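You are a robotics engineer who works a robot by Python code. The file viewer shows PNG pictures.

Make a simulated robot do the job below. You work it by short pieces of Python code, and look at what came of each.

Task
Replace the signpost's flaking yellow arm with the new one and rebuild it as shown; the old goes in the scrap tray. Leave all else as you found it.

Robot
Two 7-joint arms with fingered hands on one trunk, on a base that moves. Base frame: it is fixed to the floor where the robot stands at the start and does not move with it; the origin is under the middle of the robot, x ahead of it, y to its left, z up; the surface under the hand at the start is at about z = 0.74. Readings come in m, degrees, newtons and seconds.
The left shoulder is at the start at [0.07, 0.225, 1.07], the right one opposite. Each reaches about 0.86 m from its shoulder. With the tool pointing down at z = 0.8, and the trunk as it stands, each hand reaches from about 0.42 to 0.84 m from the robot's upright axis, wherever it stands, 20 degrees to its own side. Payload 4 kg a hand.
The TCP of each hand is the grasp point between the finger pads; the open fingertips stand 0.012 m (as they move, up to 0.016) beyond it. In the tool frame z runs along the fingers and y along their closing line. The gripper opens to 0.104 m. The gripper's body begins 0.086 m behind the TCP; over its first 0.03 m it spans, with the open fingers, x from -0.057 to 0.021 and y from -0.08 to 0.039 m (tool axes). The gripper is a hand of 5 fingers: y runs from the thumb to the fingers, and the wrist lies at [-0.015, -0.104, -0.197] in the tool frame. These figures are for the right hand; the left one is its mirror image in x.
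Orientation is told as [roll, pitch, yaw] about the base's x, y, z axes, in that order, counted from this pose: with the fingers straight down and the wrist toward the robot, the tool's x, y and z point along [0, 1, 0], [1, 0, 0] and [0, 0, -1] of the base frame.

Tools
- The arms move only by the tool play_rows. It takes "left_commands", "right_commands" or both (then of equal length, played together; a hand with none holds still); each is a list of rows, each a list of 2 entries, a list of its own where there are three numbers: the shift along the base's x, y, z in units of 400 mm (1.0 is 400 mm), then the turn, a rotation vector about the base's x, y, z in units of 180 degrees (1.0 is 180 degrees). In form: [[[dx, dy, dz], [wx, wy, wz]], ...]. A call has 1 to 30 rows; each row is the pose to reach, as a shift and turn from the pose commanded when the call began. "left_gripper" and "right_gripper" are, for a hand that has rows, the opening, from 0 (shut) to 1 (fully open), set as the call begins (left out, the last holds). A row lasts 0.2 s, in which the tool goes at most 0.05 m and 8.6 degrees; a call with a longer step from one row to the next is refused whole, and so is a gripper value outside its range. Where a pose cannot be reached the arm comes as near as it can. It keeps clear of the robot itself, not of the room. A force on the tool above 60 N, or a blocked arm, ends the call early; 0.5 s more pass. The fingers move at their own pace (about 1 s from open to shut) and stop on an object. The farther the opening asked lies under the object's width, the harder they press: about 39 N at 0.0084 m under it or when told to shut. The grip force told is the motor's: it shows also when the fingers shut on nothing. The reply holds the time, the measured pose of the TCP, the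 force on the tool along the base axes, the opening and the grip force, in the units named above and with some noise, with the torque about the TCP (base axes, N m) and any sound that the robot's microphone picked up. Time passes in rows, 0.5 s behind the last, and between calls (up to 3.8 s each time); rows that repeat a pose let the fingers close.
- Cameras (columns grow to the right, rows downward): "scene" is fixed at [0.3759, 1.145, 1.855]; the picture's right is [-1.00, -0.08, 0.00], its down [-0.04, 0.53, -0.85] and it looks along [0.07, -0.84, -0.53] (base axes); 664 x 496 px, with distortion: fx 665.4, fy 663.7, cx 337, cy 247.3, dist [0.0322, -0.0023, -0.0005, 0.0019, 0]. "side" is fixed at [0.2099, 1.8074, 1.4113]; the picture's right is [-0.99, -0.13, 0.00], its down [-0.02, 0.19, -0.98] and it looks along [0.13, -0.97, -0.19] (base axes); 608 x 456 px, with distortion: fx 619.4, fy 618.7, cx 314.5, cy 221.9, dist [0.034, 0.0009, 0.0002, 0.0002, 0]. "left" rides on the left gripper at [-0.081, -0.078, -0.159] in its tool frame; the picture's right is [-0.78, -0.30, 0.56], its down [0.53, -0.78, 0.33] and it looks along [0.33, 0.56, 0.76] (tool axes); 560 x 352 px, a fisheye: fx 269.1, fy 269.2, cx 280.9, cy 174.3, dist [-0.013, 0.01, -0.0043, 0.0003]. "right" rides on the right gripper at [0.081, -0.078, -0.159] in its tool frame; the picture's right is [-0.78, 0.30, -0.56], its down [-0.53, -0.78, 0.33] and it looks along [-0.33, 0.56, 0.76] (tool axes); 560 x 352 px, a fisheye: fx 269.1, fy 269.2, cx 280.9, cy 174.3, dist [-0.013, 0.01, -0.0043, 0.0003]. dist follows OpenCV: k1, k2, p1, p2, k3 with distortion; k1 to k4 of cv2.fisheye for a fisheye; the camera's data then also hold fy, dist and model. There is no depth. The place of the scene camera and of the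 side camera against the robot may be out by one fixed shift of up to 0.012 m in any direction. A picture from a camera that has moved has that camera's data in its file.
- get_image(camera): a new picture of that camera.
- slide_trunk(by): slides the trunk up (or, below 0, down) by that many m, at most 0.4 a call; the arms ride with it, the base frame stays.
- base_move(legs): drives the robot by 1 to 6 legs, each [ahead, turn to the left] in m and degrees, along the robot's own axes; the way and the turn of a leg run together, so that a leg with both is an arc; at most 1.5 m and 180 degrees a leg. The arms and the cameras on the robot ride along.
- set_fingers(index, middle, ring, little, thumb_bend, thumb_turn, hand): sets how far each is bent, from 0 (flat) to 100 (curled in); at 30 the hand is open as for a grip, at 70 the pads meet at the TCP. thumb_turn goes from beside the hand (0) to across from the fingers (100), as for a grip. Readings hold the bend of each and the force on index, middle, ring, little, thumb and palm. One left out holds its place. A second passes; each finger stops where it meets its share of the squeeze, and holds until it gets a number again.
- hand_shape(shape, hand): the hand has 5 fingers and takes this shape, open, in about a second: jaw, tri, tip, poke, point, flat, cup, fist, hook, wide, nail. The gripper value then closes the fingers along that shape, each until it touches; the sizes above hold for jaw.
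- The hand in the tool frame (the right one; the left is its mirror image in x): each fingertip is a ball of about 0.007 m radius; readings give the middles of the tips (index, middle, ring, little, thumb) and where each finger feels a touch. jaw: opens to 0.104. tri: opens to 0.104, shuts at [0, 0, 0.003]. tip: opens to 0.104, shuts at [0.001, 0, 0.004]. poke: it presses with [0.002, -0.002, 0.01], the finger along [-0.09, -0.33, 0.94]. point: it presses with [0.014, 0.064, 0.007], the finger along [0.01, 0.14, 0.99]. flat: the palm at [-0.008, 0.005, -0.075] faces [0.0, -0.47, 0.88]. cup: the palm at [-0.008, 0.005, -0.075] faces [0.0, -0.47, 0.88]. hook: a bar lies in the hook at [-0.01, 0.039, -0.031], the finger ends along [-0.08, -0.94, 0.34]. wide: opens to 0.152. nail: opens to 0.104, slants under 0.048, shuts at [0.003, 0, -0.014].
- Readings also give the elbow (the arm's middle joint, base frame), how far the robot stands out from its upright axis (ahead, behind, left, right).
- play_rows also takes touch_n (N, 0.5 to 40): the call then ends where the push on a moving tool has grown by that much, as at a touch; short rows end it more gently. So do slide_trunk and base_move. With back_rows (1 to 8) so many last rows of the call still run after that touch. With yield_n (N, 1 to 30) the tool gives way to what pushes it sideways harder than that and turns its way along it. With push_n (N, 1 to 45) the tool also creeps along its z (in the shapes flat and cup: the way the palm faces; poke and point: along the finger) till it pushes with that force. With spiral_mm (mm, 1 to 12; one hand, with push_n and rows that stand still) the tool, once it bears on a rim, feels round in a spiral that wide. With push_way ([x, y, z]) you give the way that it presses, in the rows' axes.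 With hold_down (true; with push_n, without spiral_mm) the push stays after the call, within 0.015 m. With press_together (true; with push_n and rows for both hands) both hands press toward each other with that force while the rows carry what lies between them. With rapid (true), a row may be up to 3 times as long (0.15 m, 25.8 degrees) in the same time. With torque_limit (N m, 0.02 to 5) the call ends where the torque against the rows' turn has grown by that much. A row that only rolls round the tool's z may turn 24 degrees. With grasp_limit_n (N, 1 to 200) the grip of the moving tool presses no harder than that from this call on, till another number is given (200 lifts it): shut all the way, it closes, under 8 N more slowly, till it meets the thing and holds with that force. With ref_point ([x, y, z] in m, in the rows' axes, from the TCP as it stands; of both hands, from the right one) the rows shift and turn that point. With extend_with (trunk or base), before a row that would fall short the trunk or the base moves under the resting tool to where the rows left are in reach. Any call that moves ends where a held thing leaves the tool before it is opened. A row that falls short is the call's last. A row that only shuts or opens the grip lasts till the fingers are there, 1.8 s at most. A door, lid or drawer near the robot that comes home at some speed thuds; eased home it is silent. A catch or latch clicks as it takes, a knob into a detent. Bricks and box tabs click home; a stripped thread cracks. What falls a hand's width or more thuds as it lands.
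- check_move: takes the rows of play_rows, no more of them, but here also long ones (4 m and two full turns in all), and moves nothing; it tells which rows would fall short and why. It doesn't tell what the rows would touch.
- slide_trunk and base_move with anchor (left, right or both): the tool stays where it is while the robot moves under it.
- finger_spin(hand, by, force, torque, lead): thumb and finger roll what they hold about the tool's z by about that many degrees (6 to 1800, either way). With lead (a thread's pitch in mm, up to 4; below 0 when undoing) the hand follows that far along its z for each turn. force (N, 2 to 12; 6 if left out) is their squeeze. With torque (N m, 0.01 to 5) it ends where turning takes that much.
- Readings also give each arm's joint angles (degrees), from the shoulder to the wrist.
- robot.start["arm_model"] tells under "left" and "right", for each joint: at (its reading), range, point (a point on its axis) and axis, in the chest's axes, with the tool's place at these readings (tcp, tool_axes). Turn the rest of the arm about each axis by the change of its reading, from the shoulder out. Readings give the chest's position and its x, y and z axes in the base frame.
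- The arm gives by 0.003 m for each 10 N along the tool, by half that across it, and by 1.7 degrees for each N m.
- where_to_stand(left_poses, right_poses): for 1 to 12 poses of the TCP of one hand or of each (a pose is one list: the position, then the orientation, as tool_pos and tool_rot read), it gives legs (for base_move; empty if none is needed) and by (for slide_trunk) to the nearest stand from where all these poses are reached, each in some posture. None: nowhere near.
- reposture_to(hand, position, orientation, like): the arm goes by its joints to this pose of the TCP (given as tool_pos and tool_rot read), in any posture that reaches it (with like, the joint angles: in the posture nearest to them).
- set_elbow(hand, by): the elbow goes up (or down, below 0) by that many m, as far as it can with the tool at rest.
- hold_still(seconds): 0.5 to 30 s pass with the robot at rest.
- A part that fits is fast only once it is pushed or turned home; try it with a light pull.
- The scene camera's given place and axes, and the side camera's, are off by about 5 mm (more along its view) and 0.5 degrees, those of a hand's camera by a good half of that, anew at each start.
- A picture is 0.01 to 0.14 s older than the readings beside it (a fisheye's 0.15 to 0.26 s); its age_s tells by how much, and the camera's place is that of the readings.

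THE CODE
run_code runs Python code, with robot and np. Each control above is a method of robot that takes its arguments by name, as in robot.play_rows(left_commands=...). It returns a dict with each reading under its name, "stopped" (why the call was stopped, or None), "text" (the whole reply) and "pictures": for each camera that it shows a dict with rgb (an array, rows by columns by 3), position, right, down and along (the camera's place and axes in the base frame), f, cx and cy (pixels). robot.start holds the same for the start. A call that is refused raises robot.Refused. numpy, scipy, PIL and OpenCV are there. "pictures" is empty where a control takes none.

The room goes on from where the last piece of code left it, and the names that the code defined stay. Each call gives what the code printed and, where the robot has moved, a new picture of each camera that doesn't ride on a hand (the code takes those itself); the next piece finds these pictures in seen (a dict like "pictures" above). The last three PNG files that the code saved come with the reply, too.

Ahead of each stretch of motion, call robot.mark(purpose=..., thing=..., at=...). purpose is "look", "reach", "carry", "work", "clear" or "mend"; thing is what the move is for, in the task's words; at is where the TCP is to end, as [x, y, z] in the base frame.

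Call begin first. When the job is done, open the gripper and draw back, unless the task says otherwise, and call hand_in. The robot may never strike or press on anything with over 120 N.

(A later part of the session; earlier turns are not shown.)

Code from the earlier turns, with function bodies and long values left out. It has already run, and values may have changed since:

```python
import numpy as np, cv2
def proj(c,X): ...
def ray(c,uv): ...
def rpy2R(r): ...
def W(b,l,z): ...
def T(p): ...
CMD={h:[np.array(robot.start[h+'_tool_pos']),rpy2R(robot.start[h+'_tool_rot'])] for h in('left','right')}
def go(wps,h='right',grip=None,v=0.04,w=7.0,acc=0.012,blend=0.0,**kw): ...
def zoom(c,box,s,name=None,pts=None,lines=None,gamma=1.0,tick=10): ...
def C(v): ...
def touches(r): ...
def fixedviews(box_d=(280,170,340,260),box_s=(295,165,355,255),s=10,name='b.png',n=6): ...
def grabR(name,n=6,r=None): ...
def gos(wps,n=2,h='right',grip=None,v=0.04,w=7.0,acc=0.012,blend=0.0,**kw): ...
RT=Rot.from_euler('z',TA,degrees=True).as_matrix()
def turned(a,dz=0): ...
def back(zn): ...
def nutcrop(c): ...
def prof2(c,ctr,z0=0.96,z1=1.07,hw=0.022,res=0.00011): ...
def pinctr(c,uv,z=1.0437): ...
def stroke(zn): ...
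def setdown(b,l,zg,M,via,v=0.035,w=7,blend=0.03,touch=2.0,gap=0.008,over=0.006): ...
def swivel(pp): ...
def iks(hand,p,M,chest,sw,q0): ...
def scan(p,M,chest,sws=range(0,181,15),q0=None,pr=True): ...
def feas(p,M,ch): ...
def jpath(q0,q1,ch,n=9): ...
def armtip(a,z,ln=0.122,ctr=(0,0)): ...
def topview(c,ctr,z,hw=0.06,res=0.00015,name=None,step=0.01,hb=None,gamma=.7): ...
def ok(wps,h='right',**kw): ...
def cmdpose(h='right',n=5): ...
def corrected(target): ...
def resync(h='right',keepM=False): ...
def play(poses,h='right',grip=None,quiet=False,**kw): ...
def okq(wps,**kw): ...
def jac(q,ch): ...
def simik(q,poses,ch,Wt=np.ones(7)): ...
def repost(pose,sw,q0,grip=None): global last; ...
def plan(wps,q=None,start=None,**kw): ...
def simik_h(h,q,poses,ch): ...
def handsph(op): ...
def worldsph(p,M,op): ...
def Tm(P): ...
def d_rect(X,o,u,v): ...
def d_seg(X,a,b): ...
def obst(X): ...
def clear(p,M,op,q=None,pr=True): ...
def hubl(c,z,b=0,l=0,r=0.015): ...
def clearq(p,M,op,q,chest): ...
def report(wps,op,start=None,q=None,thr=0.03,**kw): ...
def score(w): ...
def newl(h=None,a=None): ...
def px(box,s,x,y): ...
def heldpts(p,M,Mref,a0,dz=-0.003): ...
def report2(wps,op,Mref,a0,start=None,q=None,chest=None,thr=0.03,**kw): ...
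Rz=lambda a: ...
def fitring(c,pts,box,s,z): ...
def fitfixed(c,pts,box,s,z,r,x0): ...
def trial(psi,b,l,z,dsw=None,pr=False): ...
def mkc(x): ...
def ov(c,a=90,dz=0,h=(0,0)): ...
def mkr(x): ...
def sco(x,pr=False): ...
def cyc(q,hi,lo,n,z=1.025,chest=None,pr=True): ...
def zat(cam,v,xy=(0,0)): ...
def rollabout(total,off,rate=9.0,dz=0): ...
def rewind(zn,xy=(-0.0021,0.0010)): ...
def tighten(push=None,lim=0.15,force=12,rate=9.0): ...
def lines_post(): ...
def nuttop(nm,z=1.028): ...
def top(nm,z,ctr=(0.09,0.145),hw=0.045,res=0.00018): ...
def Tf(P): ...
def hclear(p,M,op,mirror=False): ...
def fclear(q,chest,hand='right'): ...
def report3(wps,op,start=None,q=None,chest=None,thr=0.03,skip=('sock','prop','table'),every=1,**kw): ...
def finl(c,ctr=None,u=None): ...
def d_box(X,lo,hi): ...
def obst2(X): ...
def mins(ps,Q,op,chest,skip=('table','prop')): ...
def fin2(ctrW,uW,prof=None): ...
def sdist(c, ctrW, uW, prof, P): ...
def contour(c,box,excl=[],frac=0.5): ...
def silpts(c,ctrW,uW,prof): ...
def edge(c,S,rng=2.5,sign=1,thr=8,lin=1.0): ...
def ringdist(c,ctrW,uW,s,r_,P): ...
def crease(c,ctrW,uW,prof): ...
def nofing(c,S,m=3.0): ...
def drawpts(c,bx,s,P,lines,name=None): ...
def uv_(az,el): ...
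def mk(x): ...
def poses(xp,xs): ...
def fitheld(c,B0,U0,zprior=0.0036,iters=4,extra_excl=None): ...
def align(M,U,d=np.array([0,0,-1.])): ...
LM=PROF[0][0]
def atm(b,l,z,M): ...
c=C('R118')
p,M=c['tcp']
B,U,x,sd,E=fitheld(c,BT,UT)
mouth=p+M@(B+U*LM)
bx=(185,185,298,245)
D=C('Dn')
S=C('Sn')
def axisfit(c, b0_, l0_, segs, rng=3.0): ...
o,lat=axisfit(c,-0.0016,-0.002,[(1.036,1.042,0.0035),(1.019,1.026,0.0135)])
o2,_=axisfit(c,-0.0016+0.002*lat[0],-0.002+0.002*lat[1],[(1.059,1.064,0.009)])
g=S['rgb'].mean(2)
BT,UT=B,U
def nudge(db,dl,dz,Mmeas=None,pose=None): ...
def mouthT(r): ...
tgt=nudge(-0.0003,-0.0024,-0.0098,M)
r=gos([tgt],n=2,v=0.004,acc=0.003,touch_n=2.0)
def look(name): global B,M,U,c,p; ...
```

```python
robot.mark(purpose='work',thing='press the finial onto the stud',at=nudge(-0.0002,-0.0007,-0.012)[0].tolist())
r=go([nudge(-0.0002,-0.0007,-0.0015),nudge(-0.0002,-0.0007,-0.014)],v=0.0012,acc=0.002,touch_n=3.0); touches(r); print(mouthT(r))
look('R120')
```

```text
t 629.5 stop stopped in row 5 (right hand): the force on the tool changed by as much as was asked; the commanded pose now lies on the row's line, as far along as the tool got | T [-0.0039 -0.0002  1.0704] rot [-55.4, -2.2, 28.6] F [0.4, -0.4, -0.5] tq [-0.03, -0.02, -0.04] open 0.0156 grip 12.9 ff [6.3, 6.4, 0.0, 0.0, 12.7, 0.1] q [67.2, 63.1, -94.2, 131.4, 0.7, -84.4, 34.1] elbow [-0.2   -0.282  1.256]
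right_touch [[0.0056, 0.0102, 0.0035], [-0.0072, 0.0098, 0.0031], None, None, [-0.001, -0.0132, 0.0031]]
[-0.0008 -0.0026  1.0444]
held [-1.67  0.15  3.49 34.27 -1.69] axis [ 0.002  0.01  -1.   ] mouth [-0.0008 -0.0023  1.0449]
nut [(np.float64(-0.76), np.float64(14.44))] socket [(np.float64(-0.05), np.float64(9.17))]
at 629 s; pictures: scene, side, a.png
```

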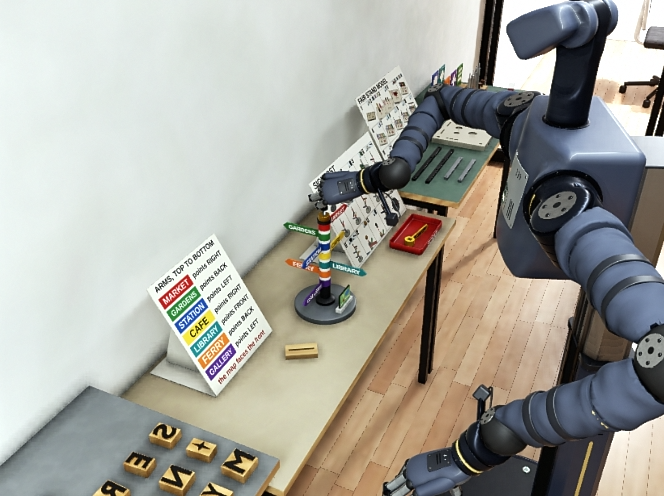

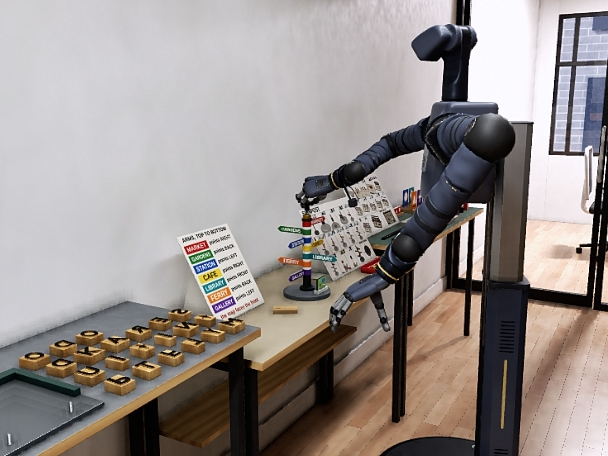

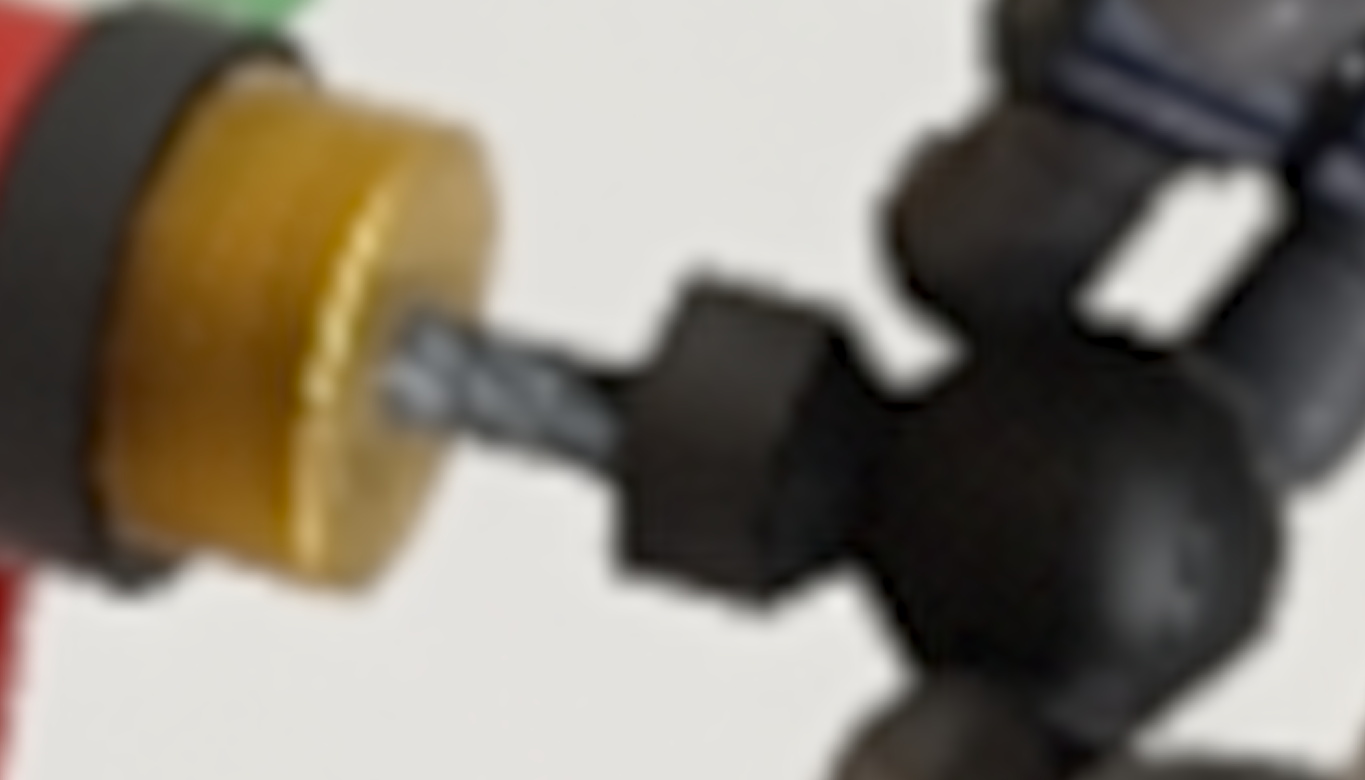

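```python
Dold,Sold=D,S
fixedviews(box_d=(291,198,321,228),box_s=(308,195,338,225),s=24,n=16)
D=C('Dn'); S=C('Sn'); g=D['rgb'].mean(2); g0=Dold['rgb'].mean(2)
for y in range(205,219): print(y,g[y,300:313].round().astype(int),g0[y,300:313].round().astype(int))
g=S['rgb'].mean(2); g0=Sold['rgb'].mean(2)
for y in range(204,216): print(y,g[y,317:331].round().astype(int),g0[y,317:331].round().astype(int))
print(r['text'][:600])
```

```text
205 [118  32  25  34  27  11   2   2   0  50 111  85  95] [187 181 187 176   4   0   5   0  15 143 165 157 154]
206 [157  45   6  19  15  21   2   0  15 128 181 168 194] [180 179 183 171   4   0   0   0  15 137 160 151 180]
207 [191  91   7  12  18   8   0   0   0  82 217 219 222] [179 177 177 180 141 102  83  79 108 193 211 220 224]
208 [183 187 169 148  86   1   6   8   0  78 210 207 151] [178 175 174 174 177 182 205 220 237 222 199 207 155]
209 [179 186 195 201 127   2   6   8   0  44  92  94  80] [179 185 190 189 210 218 218 195 213 147  87  95  82]
210 [210 220 224 236 176  58  11  36  20 111 108 123  92] [209 217 221 226 205 153 125 140 107 144 105 123  93]
211 [225 204  80 108 125 104  22  34 108  56  83  53 150] [222 200  78 102 116  97  35  82  98  57  82  54 154]
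212 [224 186 132 196 198  89  34  37 125  92  70  65 229] [219 182 129 192 194  86  44  58 118  90  71  67 232]
213 [219 227 107  51 140  88  53 114  99 161 143 142 204] [215 224 104  49 137  87  55 129  97 161 141 142 206]
214 [200 226 213 118  83  50  31  43  50  98 170 214 192] [198 223 209 116  86  54  35  69  63 116 171 212 193]
215 [178 210 182  52  61  76 100 120  83  42  61 174 155] [178 208 180  53  61  78 101 131  76  54  65 175 157]
216 [181 206 189  54  55  65  72  66  49  35  49 177 195] [180 204 188  54  55  65  72  66  46  34  48 178 196]
217 [185 168 188  55  52  61  64  51  43  37  64 177 209] [183 167 188  54  51  59  64  50  42  36  62 179 211]
218 [190 155  56  38  39  49  56  44  36  30  14  32 137] [188 154  55  38  39  47  55  43  34  29  20  41 137]
204 [101  97  97 104  95  89  39  14  17  16  50  92  52  55] [ 17  28  52  17   4   3   5   7   2  42 184 234 231 199]
205 [110 104  99  96  96  99  82  54  45  32 133 244 179 179] [ 59  48  53  12   5   1   1   0   1  59 192 232 231 243]
206 [104 109 104  98  96  96  99  92  62  15  74 228 241 216] [ 54  53  57  41  50  43  36  41  57 173 229 231 231 213]
207 [ 34 100 102  99 100  82  44  49  14   1  60 223 238 180] [ 53  53  58  69 195 246 222 246 245 240 230 227 232 181]
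208 [  5  30  79  50  33  11   4   7   2   1  61 221 238 177] [ 57  58  63  60 127 209 195 179 234 231 226 226 233 178]
209 [ 33  54  69  50   7   1   4   2   3  23 100 227 236 179] [ 62  65  67  64  77  85  78  74 200 231 227 227 234 180]
210 [ 70  75  77  73  44  19   8  32  66 142 219 237 233 192] [ 68  68  68  66  76  62 108 179 199 232 230 228 232 193]
211 [ 75  73  75  80  84  52  47 183 229 242 251 238 232 232] [ 70  67  68  70  75  54  55 189 211 220 234 235 233 236]
212 [ 70  71  85  73  59  42  80 231 152  66 114 189 231 233] [ 70  70  85  83  61  46  85 233 148  59 111 189 232 237]
213 [ 73  73  73  66  60  55  87 245 145  50  55  71 190 231] [ 70  74  76  66  53  60  97 250 148  45  58  79 194 238]
214 [ 76  75  69  66  64  58  77 210 119  48  50  67 163 235] [ 72  77  77  76  54  64  90 217 125  56  70  71 175 240]
215 [ 82  88  67  65  65  61  52  71  56  52  55  62  97 176] [ 78  88  71  80  67  58  51  71  58  70  81  74 112 180]
t: 629.5
left_tool_pos: [0.2789, 0.4187, 0.8996]
left_tool_rot: [0.0, -0.1, -0.2]
left_force: [0.0, -0.5, 0.6]
left_wrist_torque: [-0.03, 0.02, 0.05]
left_opening: 0.1037
left_finger_force: 0.0
left_shape: jaw
left_bend: [30.0, 30.0, 30.0, 30.0, 30.0, 97.0]
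left_finger forces: [0.1, 0.0, 0.0, 0.0, 0.0, 0.0]
left_fingertips: [[-0.0045, 0.0579, 0.0032], [0.011, 0.0595, 0.0042], [0.0285, 0.0604, -0.0008], [0.0424, 0.0568, -0.0195], [0.0011, -0.0591, 0.0013]]
left_joint angles: [52.8, 100.9, -114.7, 126.1, -19.1, -26.7, 102.4]
left_elbow: [0.0294, 0.5538, 1.3453]
right_tool_pos: [0.5085, -0.3133,
at 629 s; pictures: b.png
```

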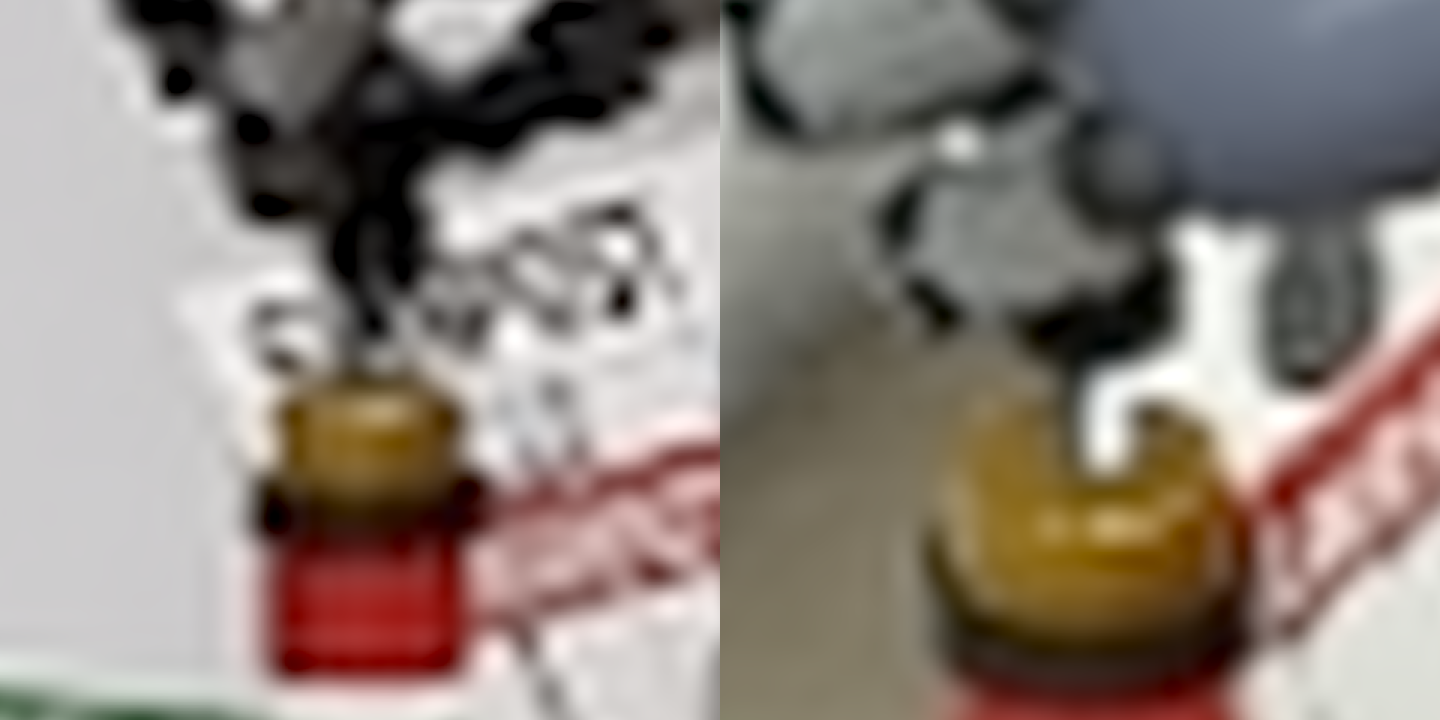

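```python
ps=[nudge(0.0005,-0.0006,0),nudge(0.001,-0.0012,0)]; ps+= [ps[-1]]*5
r=play(ps,push_n=2.5,push_way=[0,0,-1]); touches(r); print(mouthT(r), r.get('right_mean force'))
look('R121')
```

```text
t 631.0 stop None | T [-0.0035 -0.0006  1.0704] rot [-55.4, -2.3, 28.6] F [0.8, 0.8, 2.7] tq [-0.02, -0.01, -0.01] open 0.0152 grip 13.2 ff [8.0, 8.7, 0.0, 0.1, 12.9, 0.0] q [67.2, 63.3, -94.2, 131.3, 0.6, -84.1, 34.2] elbow [-0.2   -0.286  1.26 ]
right_touch [[0.0057, 0.011, 0.0034], [-0.0067, 0.01, 0.0035], None, None, [-0.0015, -0.0129, 0.003]]
[-0.0004 -0.0029  1.0444] [0.08, 0.37, 2.54]
held [-1.63  0.18  3.33 34.14 -1.11] axis [ 0.007  0.021 -1.   ] mouth [-0.0004 -0.0023  1.0449]
nut [(np.float64(-0.54), np.float64(14.42))] socket [(np.float64(-0.01), np.float64(9.13))]
at 631 s; pictures: scene, side, a.png
```

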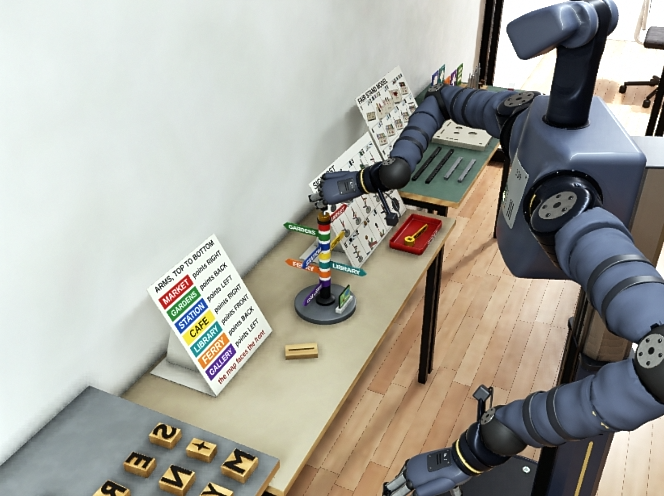

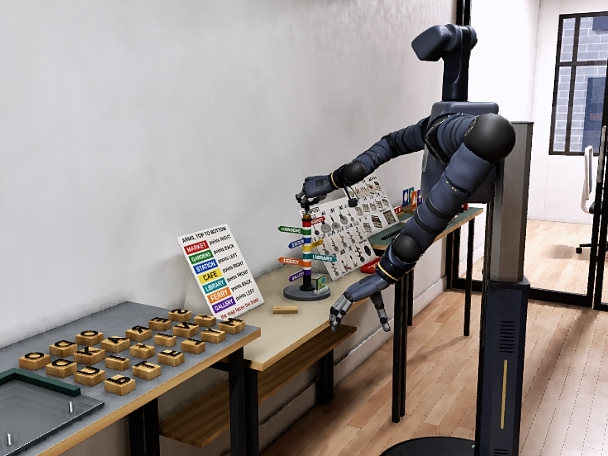

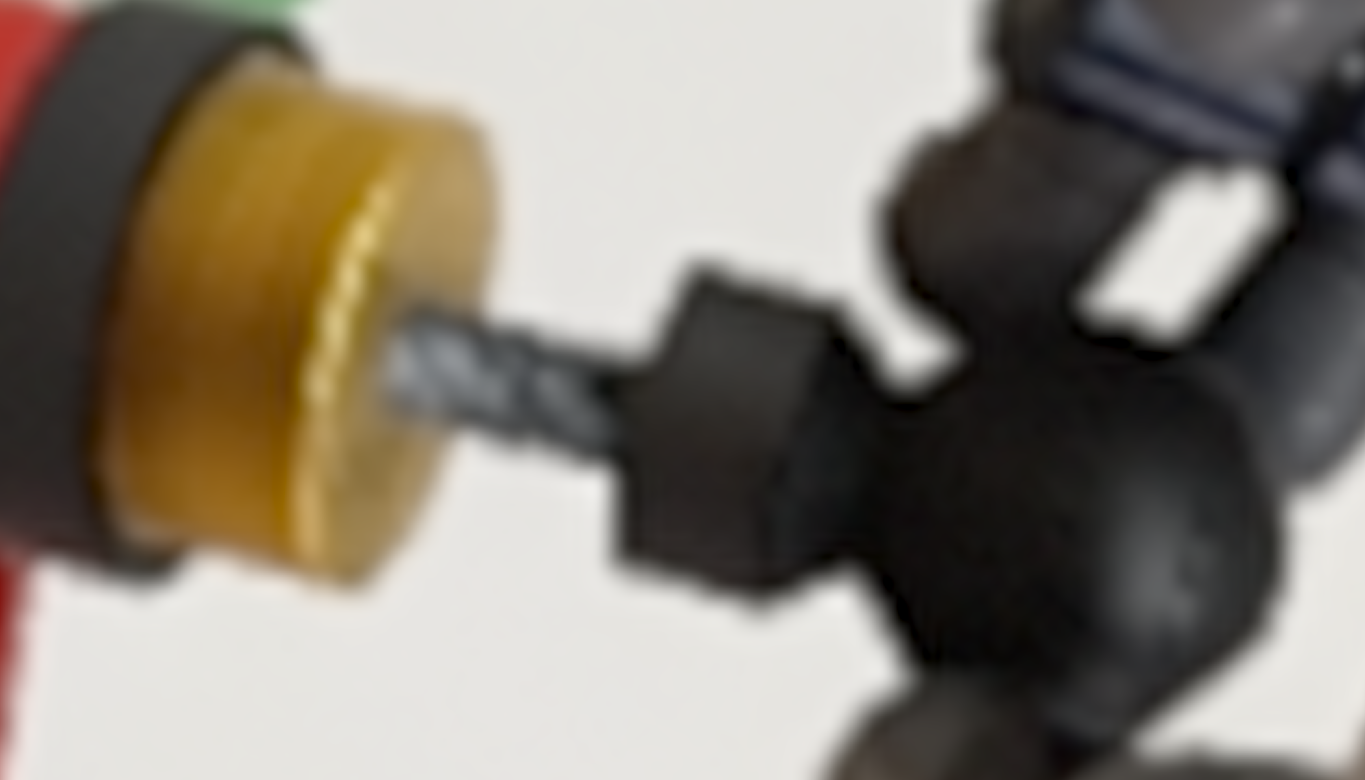

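```python
ps=[nudge(-0.0001,-0.0004,0),nudge(-0.0002,-0.0008,0)]; ps+= [ps[-1]]*4
r=play(ps,push_n=1.5,push_way=[0,0,-1]); touches(r); print(mouthT(r), r.get('right_mean force'))
look('R122')
c8=C('R118'); v=ray(c8,px((185,185,298,245),13,560,412)); o=c8['position']; t=((W(-0.0008,-0.0029,0)-o)[:2]@v[:2])/(v[:2]@v[:2]); print('stud top',T(o+v*t))
```

```text
t 632.5 stop None | T [-0.003  -0.0007  1.0679] rot [-55.3, -2.2, 28.6] F [-0.6, 0.7, -0.6] tq [-0.01, 0.01, 0.01] open 0.0147 grip 13.2 ff [8.8, 7.4, 0.0, 0.0, 12.6, 0.0] q [66.8, 63.4, -94.2, 131.0, 0.3, -83.7, 34.3] elbow [-0.201 -0.288  1.259]
right_touch [[0.0072, 0.0111, 0.0035], [-0.0072, 0.0097, 0.0025], None, None, [-0.0004, -0.0134, 0.0036]]
[-0.     -0.0031  1.0419] [-0.06, 0.18, -0.09]
held [-1.04  0.1   3.49 35.53 -1.06] axis [ 0.024  0.006 -1.   ] mouth [ 0.0003 -0.0027  1.0419]
nut [(np.float64(0.46), np.float64(14.54))] socket [(np.float64(-0.22), np.float64(9.09))]
stud top [-0.0006 -0.0024  1.0435]
at 633 s; pictures: scene, side, a.png
```

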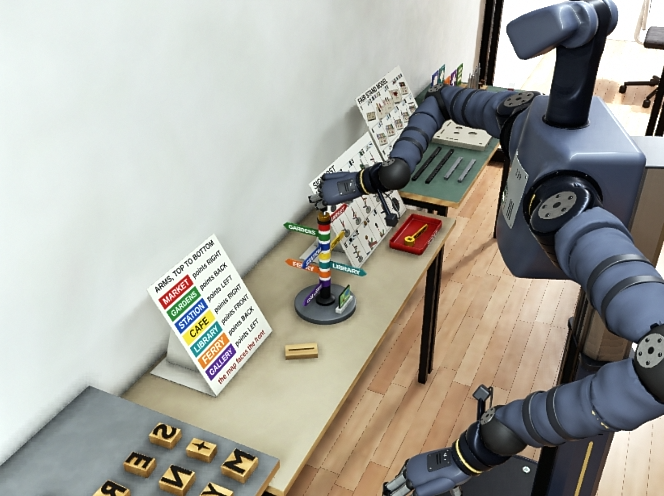

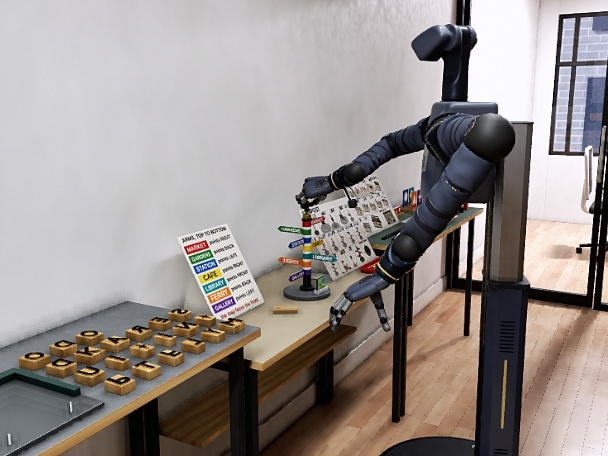

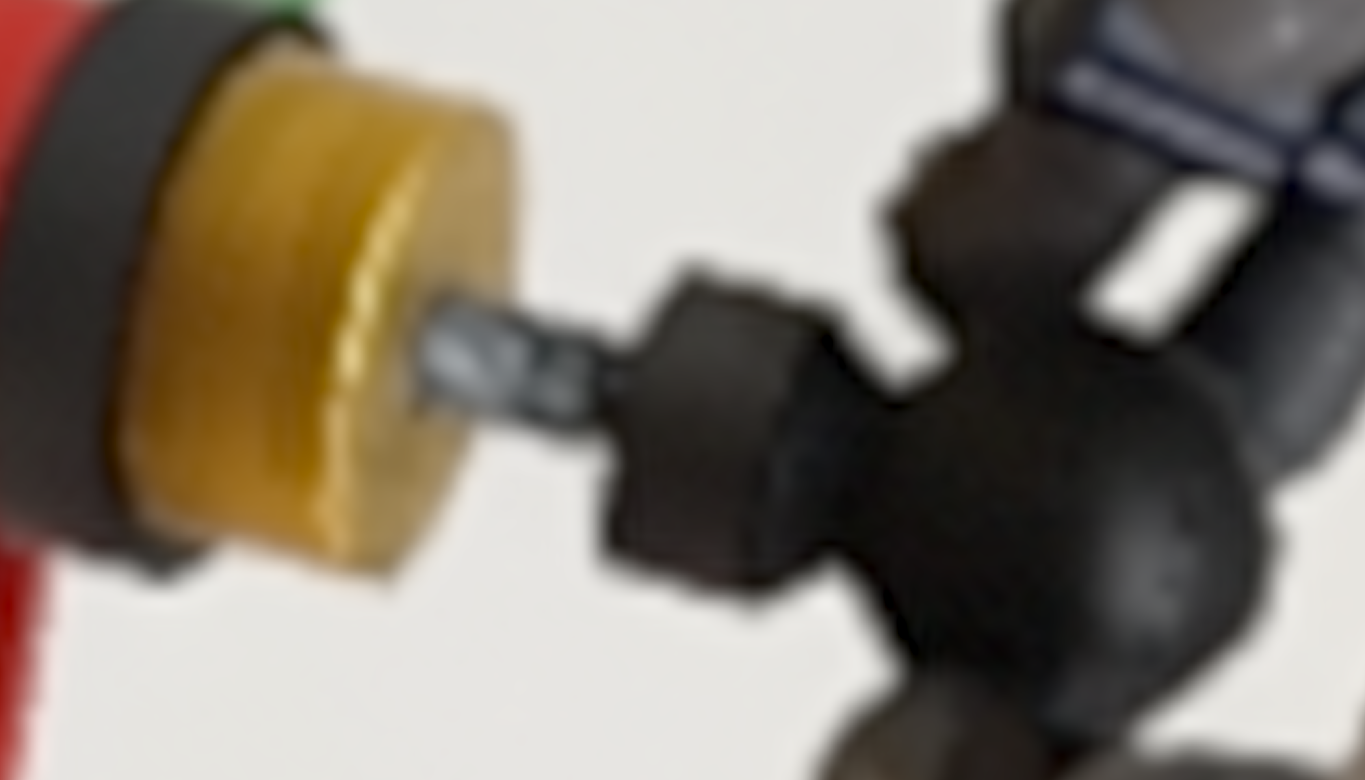

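```python
ps=[nudge(0.0001,0.0004,0)]*9
r=play(ps,push_n=6,push_way=[0,0,-1]); touches(r); print(mouthT(r), r.get('right_mean force'))
print([l for l in r['text'].split('\n') if not l.startswith(('left','right_'))])
look('R123')
```

```text
t 634.5 stop None | T [-0.0027 -0.0007  1.0626] rot [-55.4, -2.4, 28.7] F [-0.1, 1.2, 4.6] tq [0.0, 0.0, -0.01] open 0.0147 grip 12.5 ff [7.7, 9.8, 0.0, 0.0, 13.0, 0.0] q [66.0, 63.0, -94.5, 130.4, -0.9, -83.5, 34.9] elbow [-0.202 -0.289  1.254]
right_touch [[0.0057, 0.0108, 0.0036], [-0.007, 0.0107, 0.0034], None, None, [-0.0026, -0.013, 0.0032]]
[ 0.0004 -0.003   1.0366] [0.46, 0.15, 4.19]
['t: 634.5', "right joints allow a turn about the tool's z of: [160.0, -220.0]", 'trunk travel left (down, up): [-0.82, 0.12]', 'robot x, y, heading: [0.0044, -0.0006, -0.1]', 'stands out: [0.55, 0.27, 0.621, 0.574]', 'chest position: [0.0007, 0.0011, 1.3242]', 'chest axes: [[1.0, 0.0, 0.0004], [0.0, 1.0, -0.0005], [-0.0004, 0.0005, 1.0]]', 'stops so far: 1']
held [-1.98  0.1   3.48 34.87 -1.92] axis [ 0.009  0.003 -1.   ] mouth [ 0.0007 -0.0031  1.0373]
nut [(np.float64(0.01), np.float64(14.49))] socket [(np.float64(-0.46), np.float64(9.12))]
at 635 s; pictures: scene, side, a.png
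```

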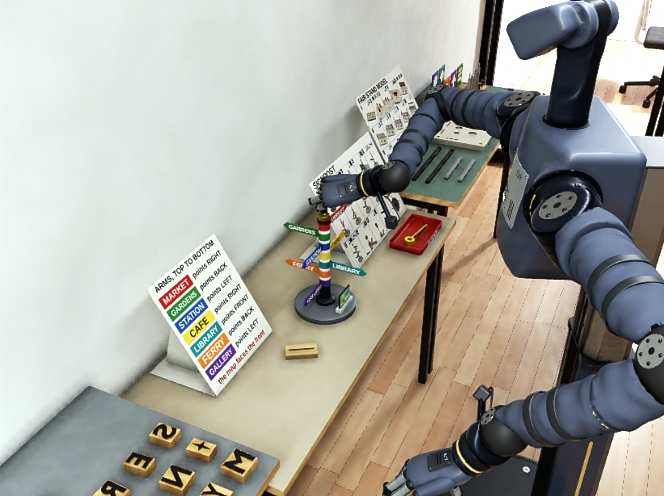

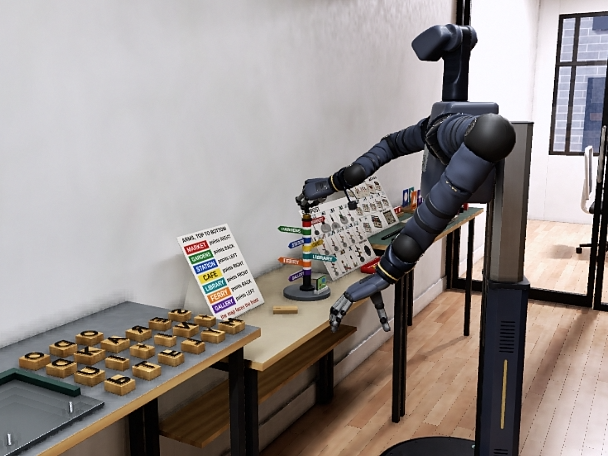

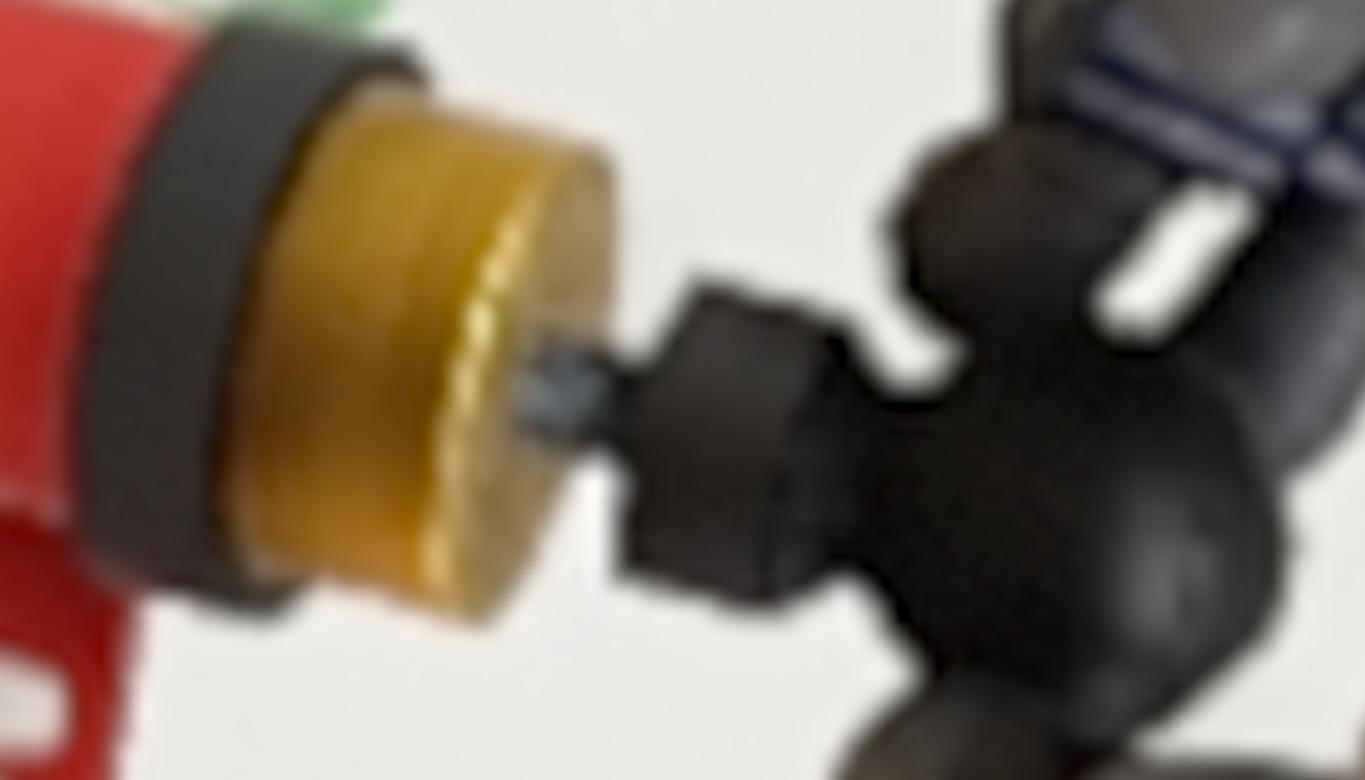

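```python
ps=[nudge(0.0,0.0002,0)]*6
r=play(ps,push_n=10.5,push_way=[0,0,-1]); touches(r); print(mouthT(r), r.get('right_mean force'))
print([l for l in r['text'].split('\n') if not l.startswith(('left','right_'))])
look('R124')
```

```text
t 635.9 stop None | T [-0.0029  0.0003  1.0606] rot [-55.7, -2.6, 28.6] F [0.7, 0.2, 9.7] tq [-0.01, -0.04, 0.01] open 0.0153 grip 12.4 ff [7.4, 11.0, 0.1, 0.0, 13.0, 0.0] q [65.5, 62.8, -94.6, 130.1, -1.7, -83.5, 35.2] elbow [-0.202 -0.283  1.256]
heard snap
right_touch [[0.0063, 0.0101, 0.0029], [-0.0077, 0.0113, 0.0032], None, None, [-0.0018, -0.0127, 0.0032]]
[ 0.0004 -0.002   1.0346] [0.65, 0.69, 8.38]
['t: 635.9', "right joints allow a turn about the tool's z of: [160.0, -220.0]", 'trunk travel left (down, up): [-0.82, 0.12]', 'robot x, y, heading: [0.0044, -0.0006, -0.1]', 'stands out: [0.551, 0.27, 0.621, 0.573]', 'chest position: [0.0005, 0.0013, 1.3242]', 'chest axes: [[1.0, 0.0, 0.0006], [0.0, 1.0, -0.0007], [-0.0006, 0.0007, 1.0]]', 'heard: snap', 'stops so far: 1']
held [-2.55  0.23  3.24 34.37 -2.72] axis [ 0.    -0.003 -1.   ] mouth [ 0.0004 -0.0023  1.036 ]
nut [(np.float64(0.33), np.float64(14.51))] socket [(np.float64(0.34), np.float64(9.1))]
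at 636 s; pictures: scene, side, a.png
```

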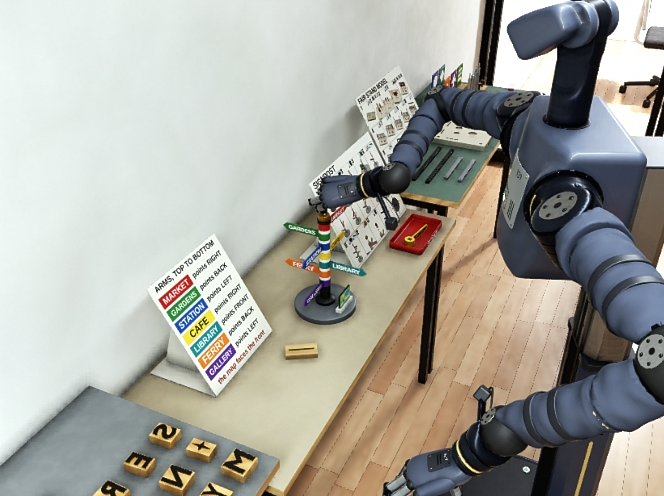

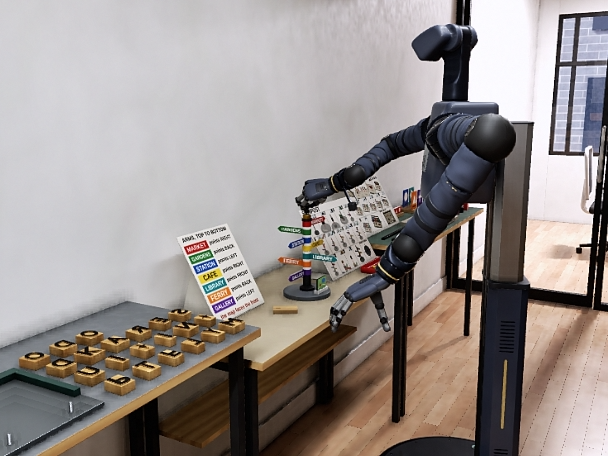

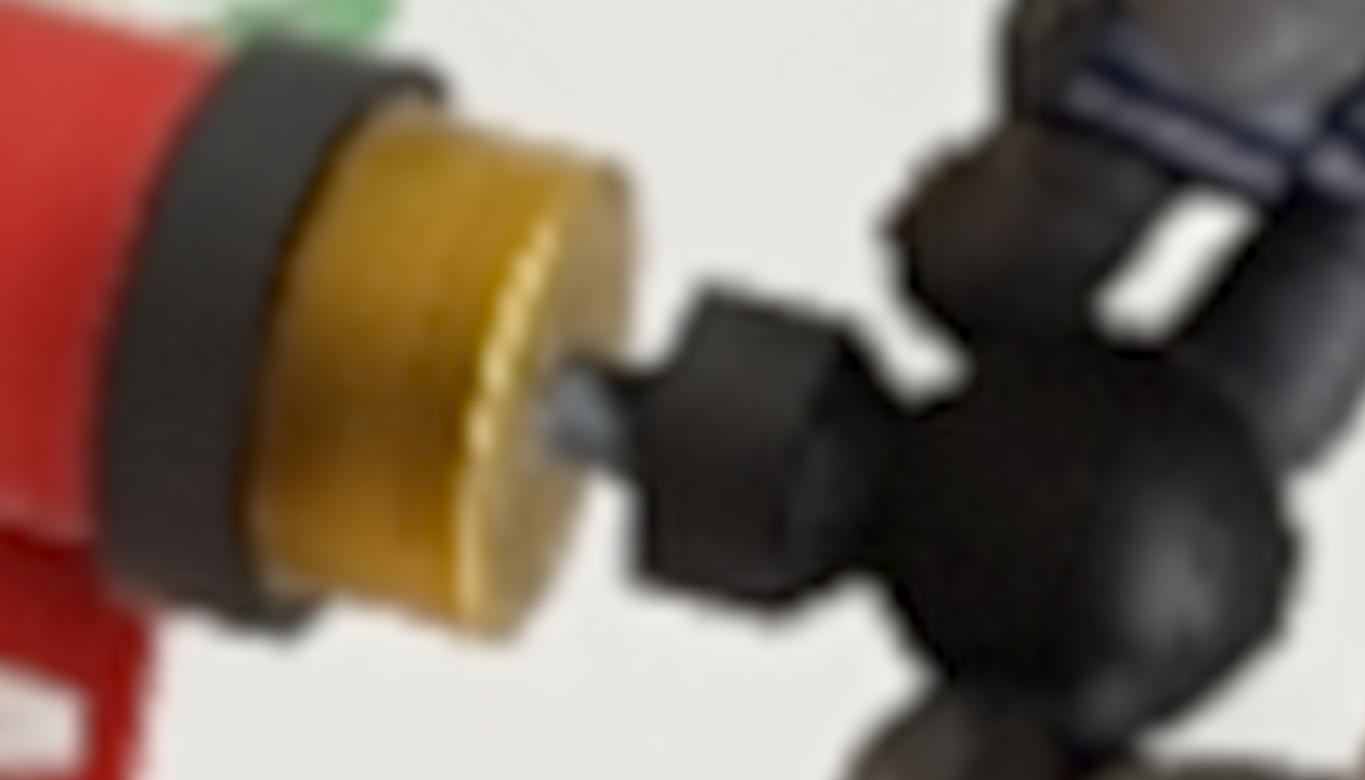

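```python
print('cmd-meas',(CMD['right'][0]-np.array(r['right_tool_pos'])).round(4))
robot.mark(purpose='work',thing='finial: light pull to check that it holds',at=nudge(0,0,0.004)[0].tolist())
z0=CMD['right'][0][2]
ps=[nudge(0,0,0.001),nudge(0,0,0.002),nudge(0,0,0.0027)]; ps+=[ps[-1]]*3
r=play(ps); print(mouthT(r), r.get('right_mean force'))
```

```text
cmd-meas [-0.0003 -0.0012 -0.0052]
t 637.2 stop None | T [-0.0028  0.0001  1.0611] rot [-55.3, -2.4, 28.7] F [1.2, 0.6, 5.9] tq [-0.05, -0.02, -0.01] open 0.0156 grip 13.5 ff [8.5, 10.1, 0.0, 0.1, 12.3, 0.0] q [65.7, 63.0, -94.4, 130.2, -1.1, -83.5, 34.9] elbow [-0.201 -0.289  1.253]
[ 0.0002 -0.0022  1.0351] [1.58, 0.51, 5.44]
at 637 s; pictures: scene, side
```

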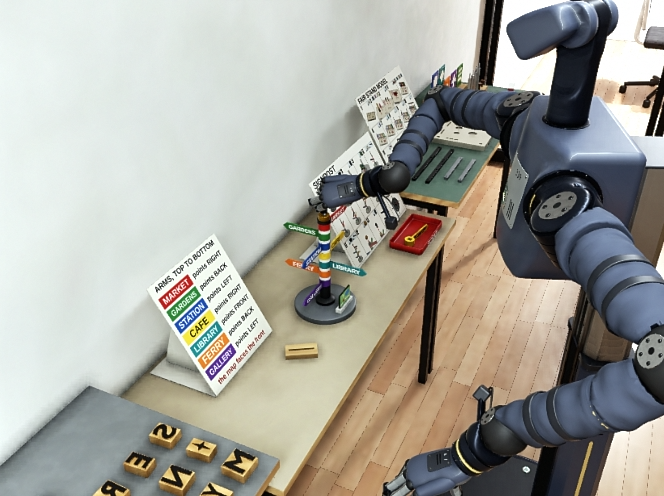

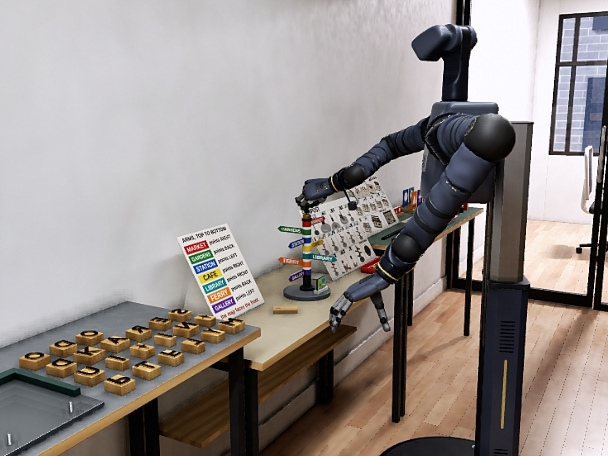

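```python
ps=[nudge(0.0002*k/4,0.0001*k/4,0.0046*k/4) for k in(1.2,2.4,3.4,4)]; ps+=[ps[-1]]*3
r=play(ps); print(mouthT(r), r.get('right_mean force'))
look('R125')
```

```text
t 638.7 stop None | T [-0.0023 -0.001   1.0619] rot [-55.2, -2.1, 28.8] F [2.4, 1.1, -1.2] tq [-0.02, -0.01, 0.03] open 0.0156 grip 13.2 ff [10.3, 8.5, 0.0, 0.1, 11.7, 0.1] q [65.9, 63.1, -94.2, 130.5, -0.5, -83.4, 34.6] elbow [-0.199 -0.289  1.257]
[ 0.0007 -0.0033  1.0359] [2.18, 1.99, -1.08]
held [-1.31  0.12  3.3  35.31 -1.56] axis [ 0.013  0.001 -1.   ] mouth [ 0.0008 -0.003   1.0362]
nut [(np.float64(-0.36), np.float64(14.44))] socket [(np.float64(-0.36), np.float64(9.07))]
at 639 s; pictures: scene, side, a.png
```

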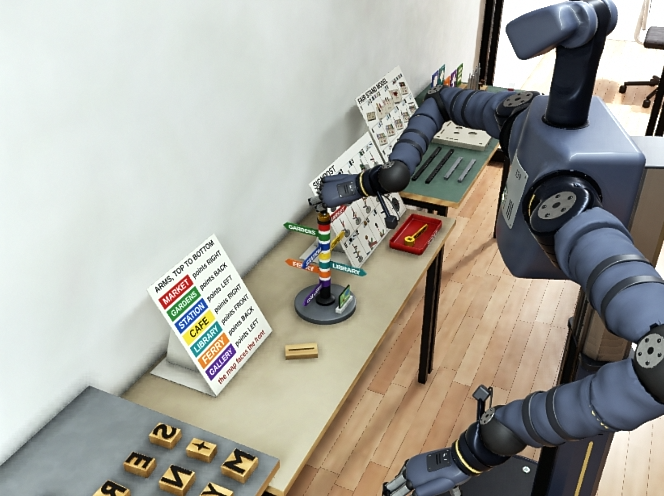

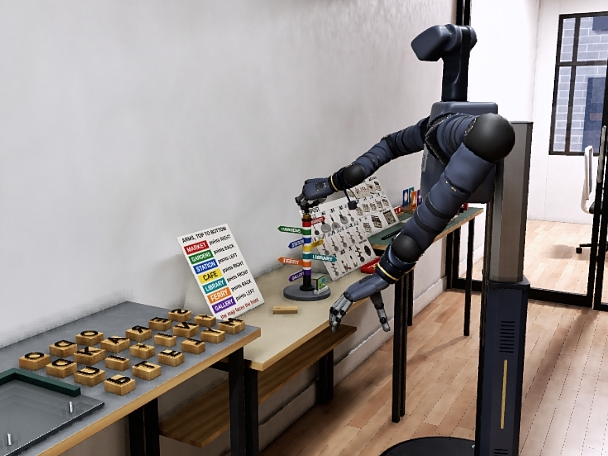

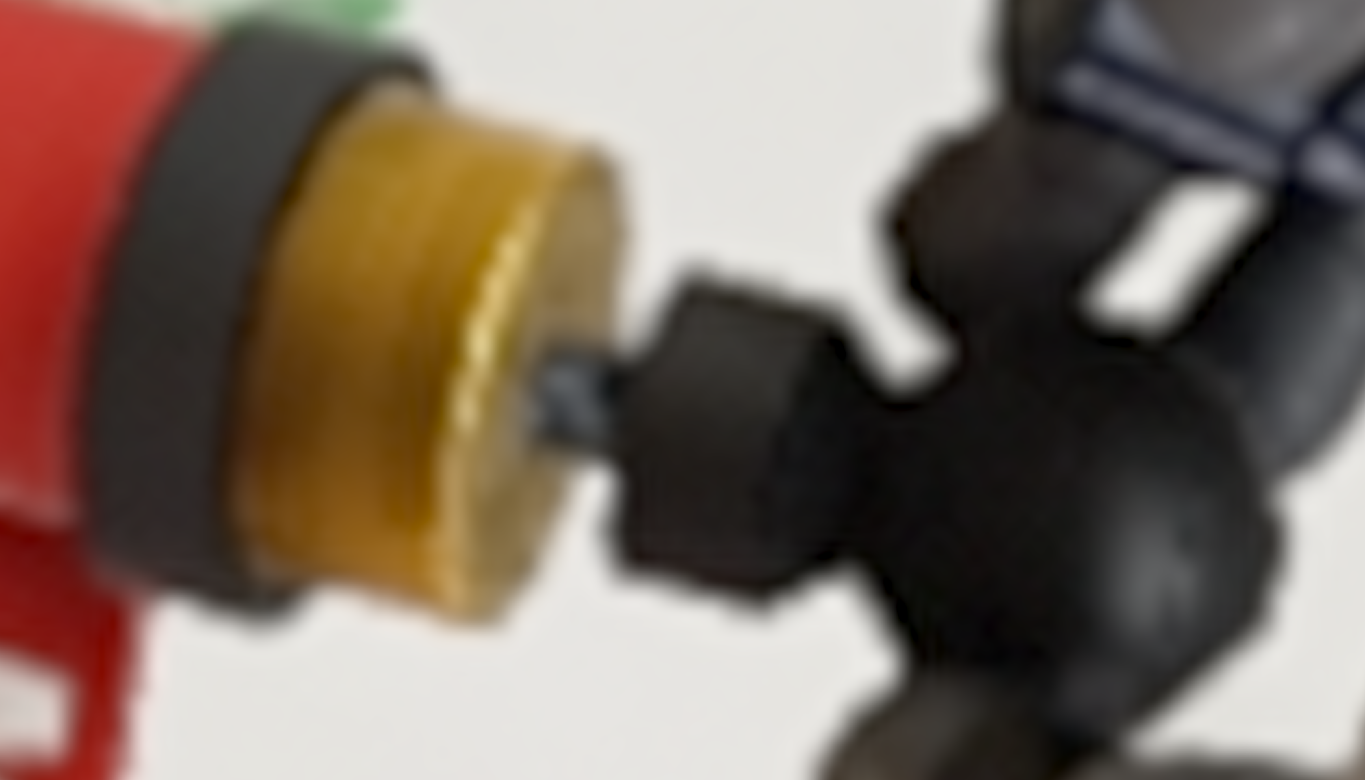

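```python
ps=[nudge(0.0004,0.0008,0.0005),nudge(0.0007,0.0014,0.001)]; ps+=[ps[-1]]*3
r=play(ps); print(mouthT(r), r.get('right_mean force'))
look('R126')
```

```text
t 639.8 stop None | T [-0.0032 -0.0001  1.0617] rot [-55.2, -1.9, 28.7] F [-2.4, 1.4, -5.2] tq [-0.02, 0.09, 0.0] open 0.0155 grip 12.9 ff [10.6, 6.0, 0.0, 0.0, 13.4, 0.0] q [66.0, 63.0, -94.1, 130.3, -0.1, -83.5, 34.4] elbow [-0.2   -0.282  1.259]
[-0.0004 -0.0026  1.0357] [-2.24, 1.13, -4.51]
held [-0.76 -0.3   3.48 33.42 -2.37] axis [-0.023  0.009 -1.   ] mouth [-0.0015 -0.0022  1.0354]
nut [(np.float64(-0.28), np.float64(14.55))] socket [(np.float64(-0.19), np.float64(9.17))]
at 640 s; pictures: scene, side, a.png
```

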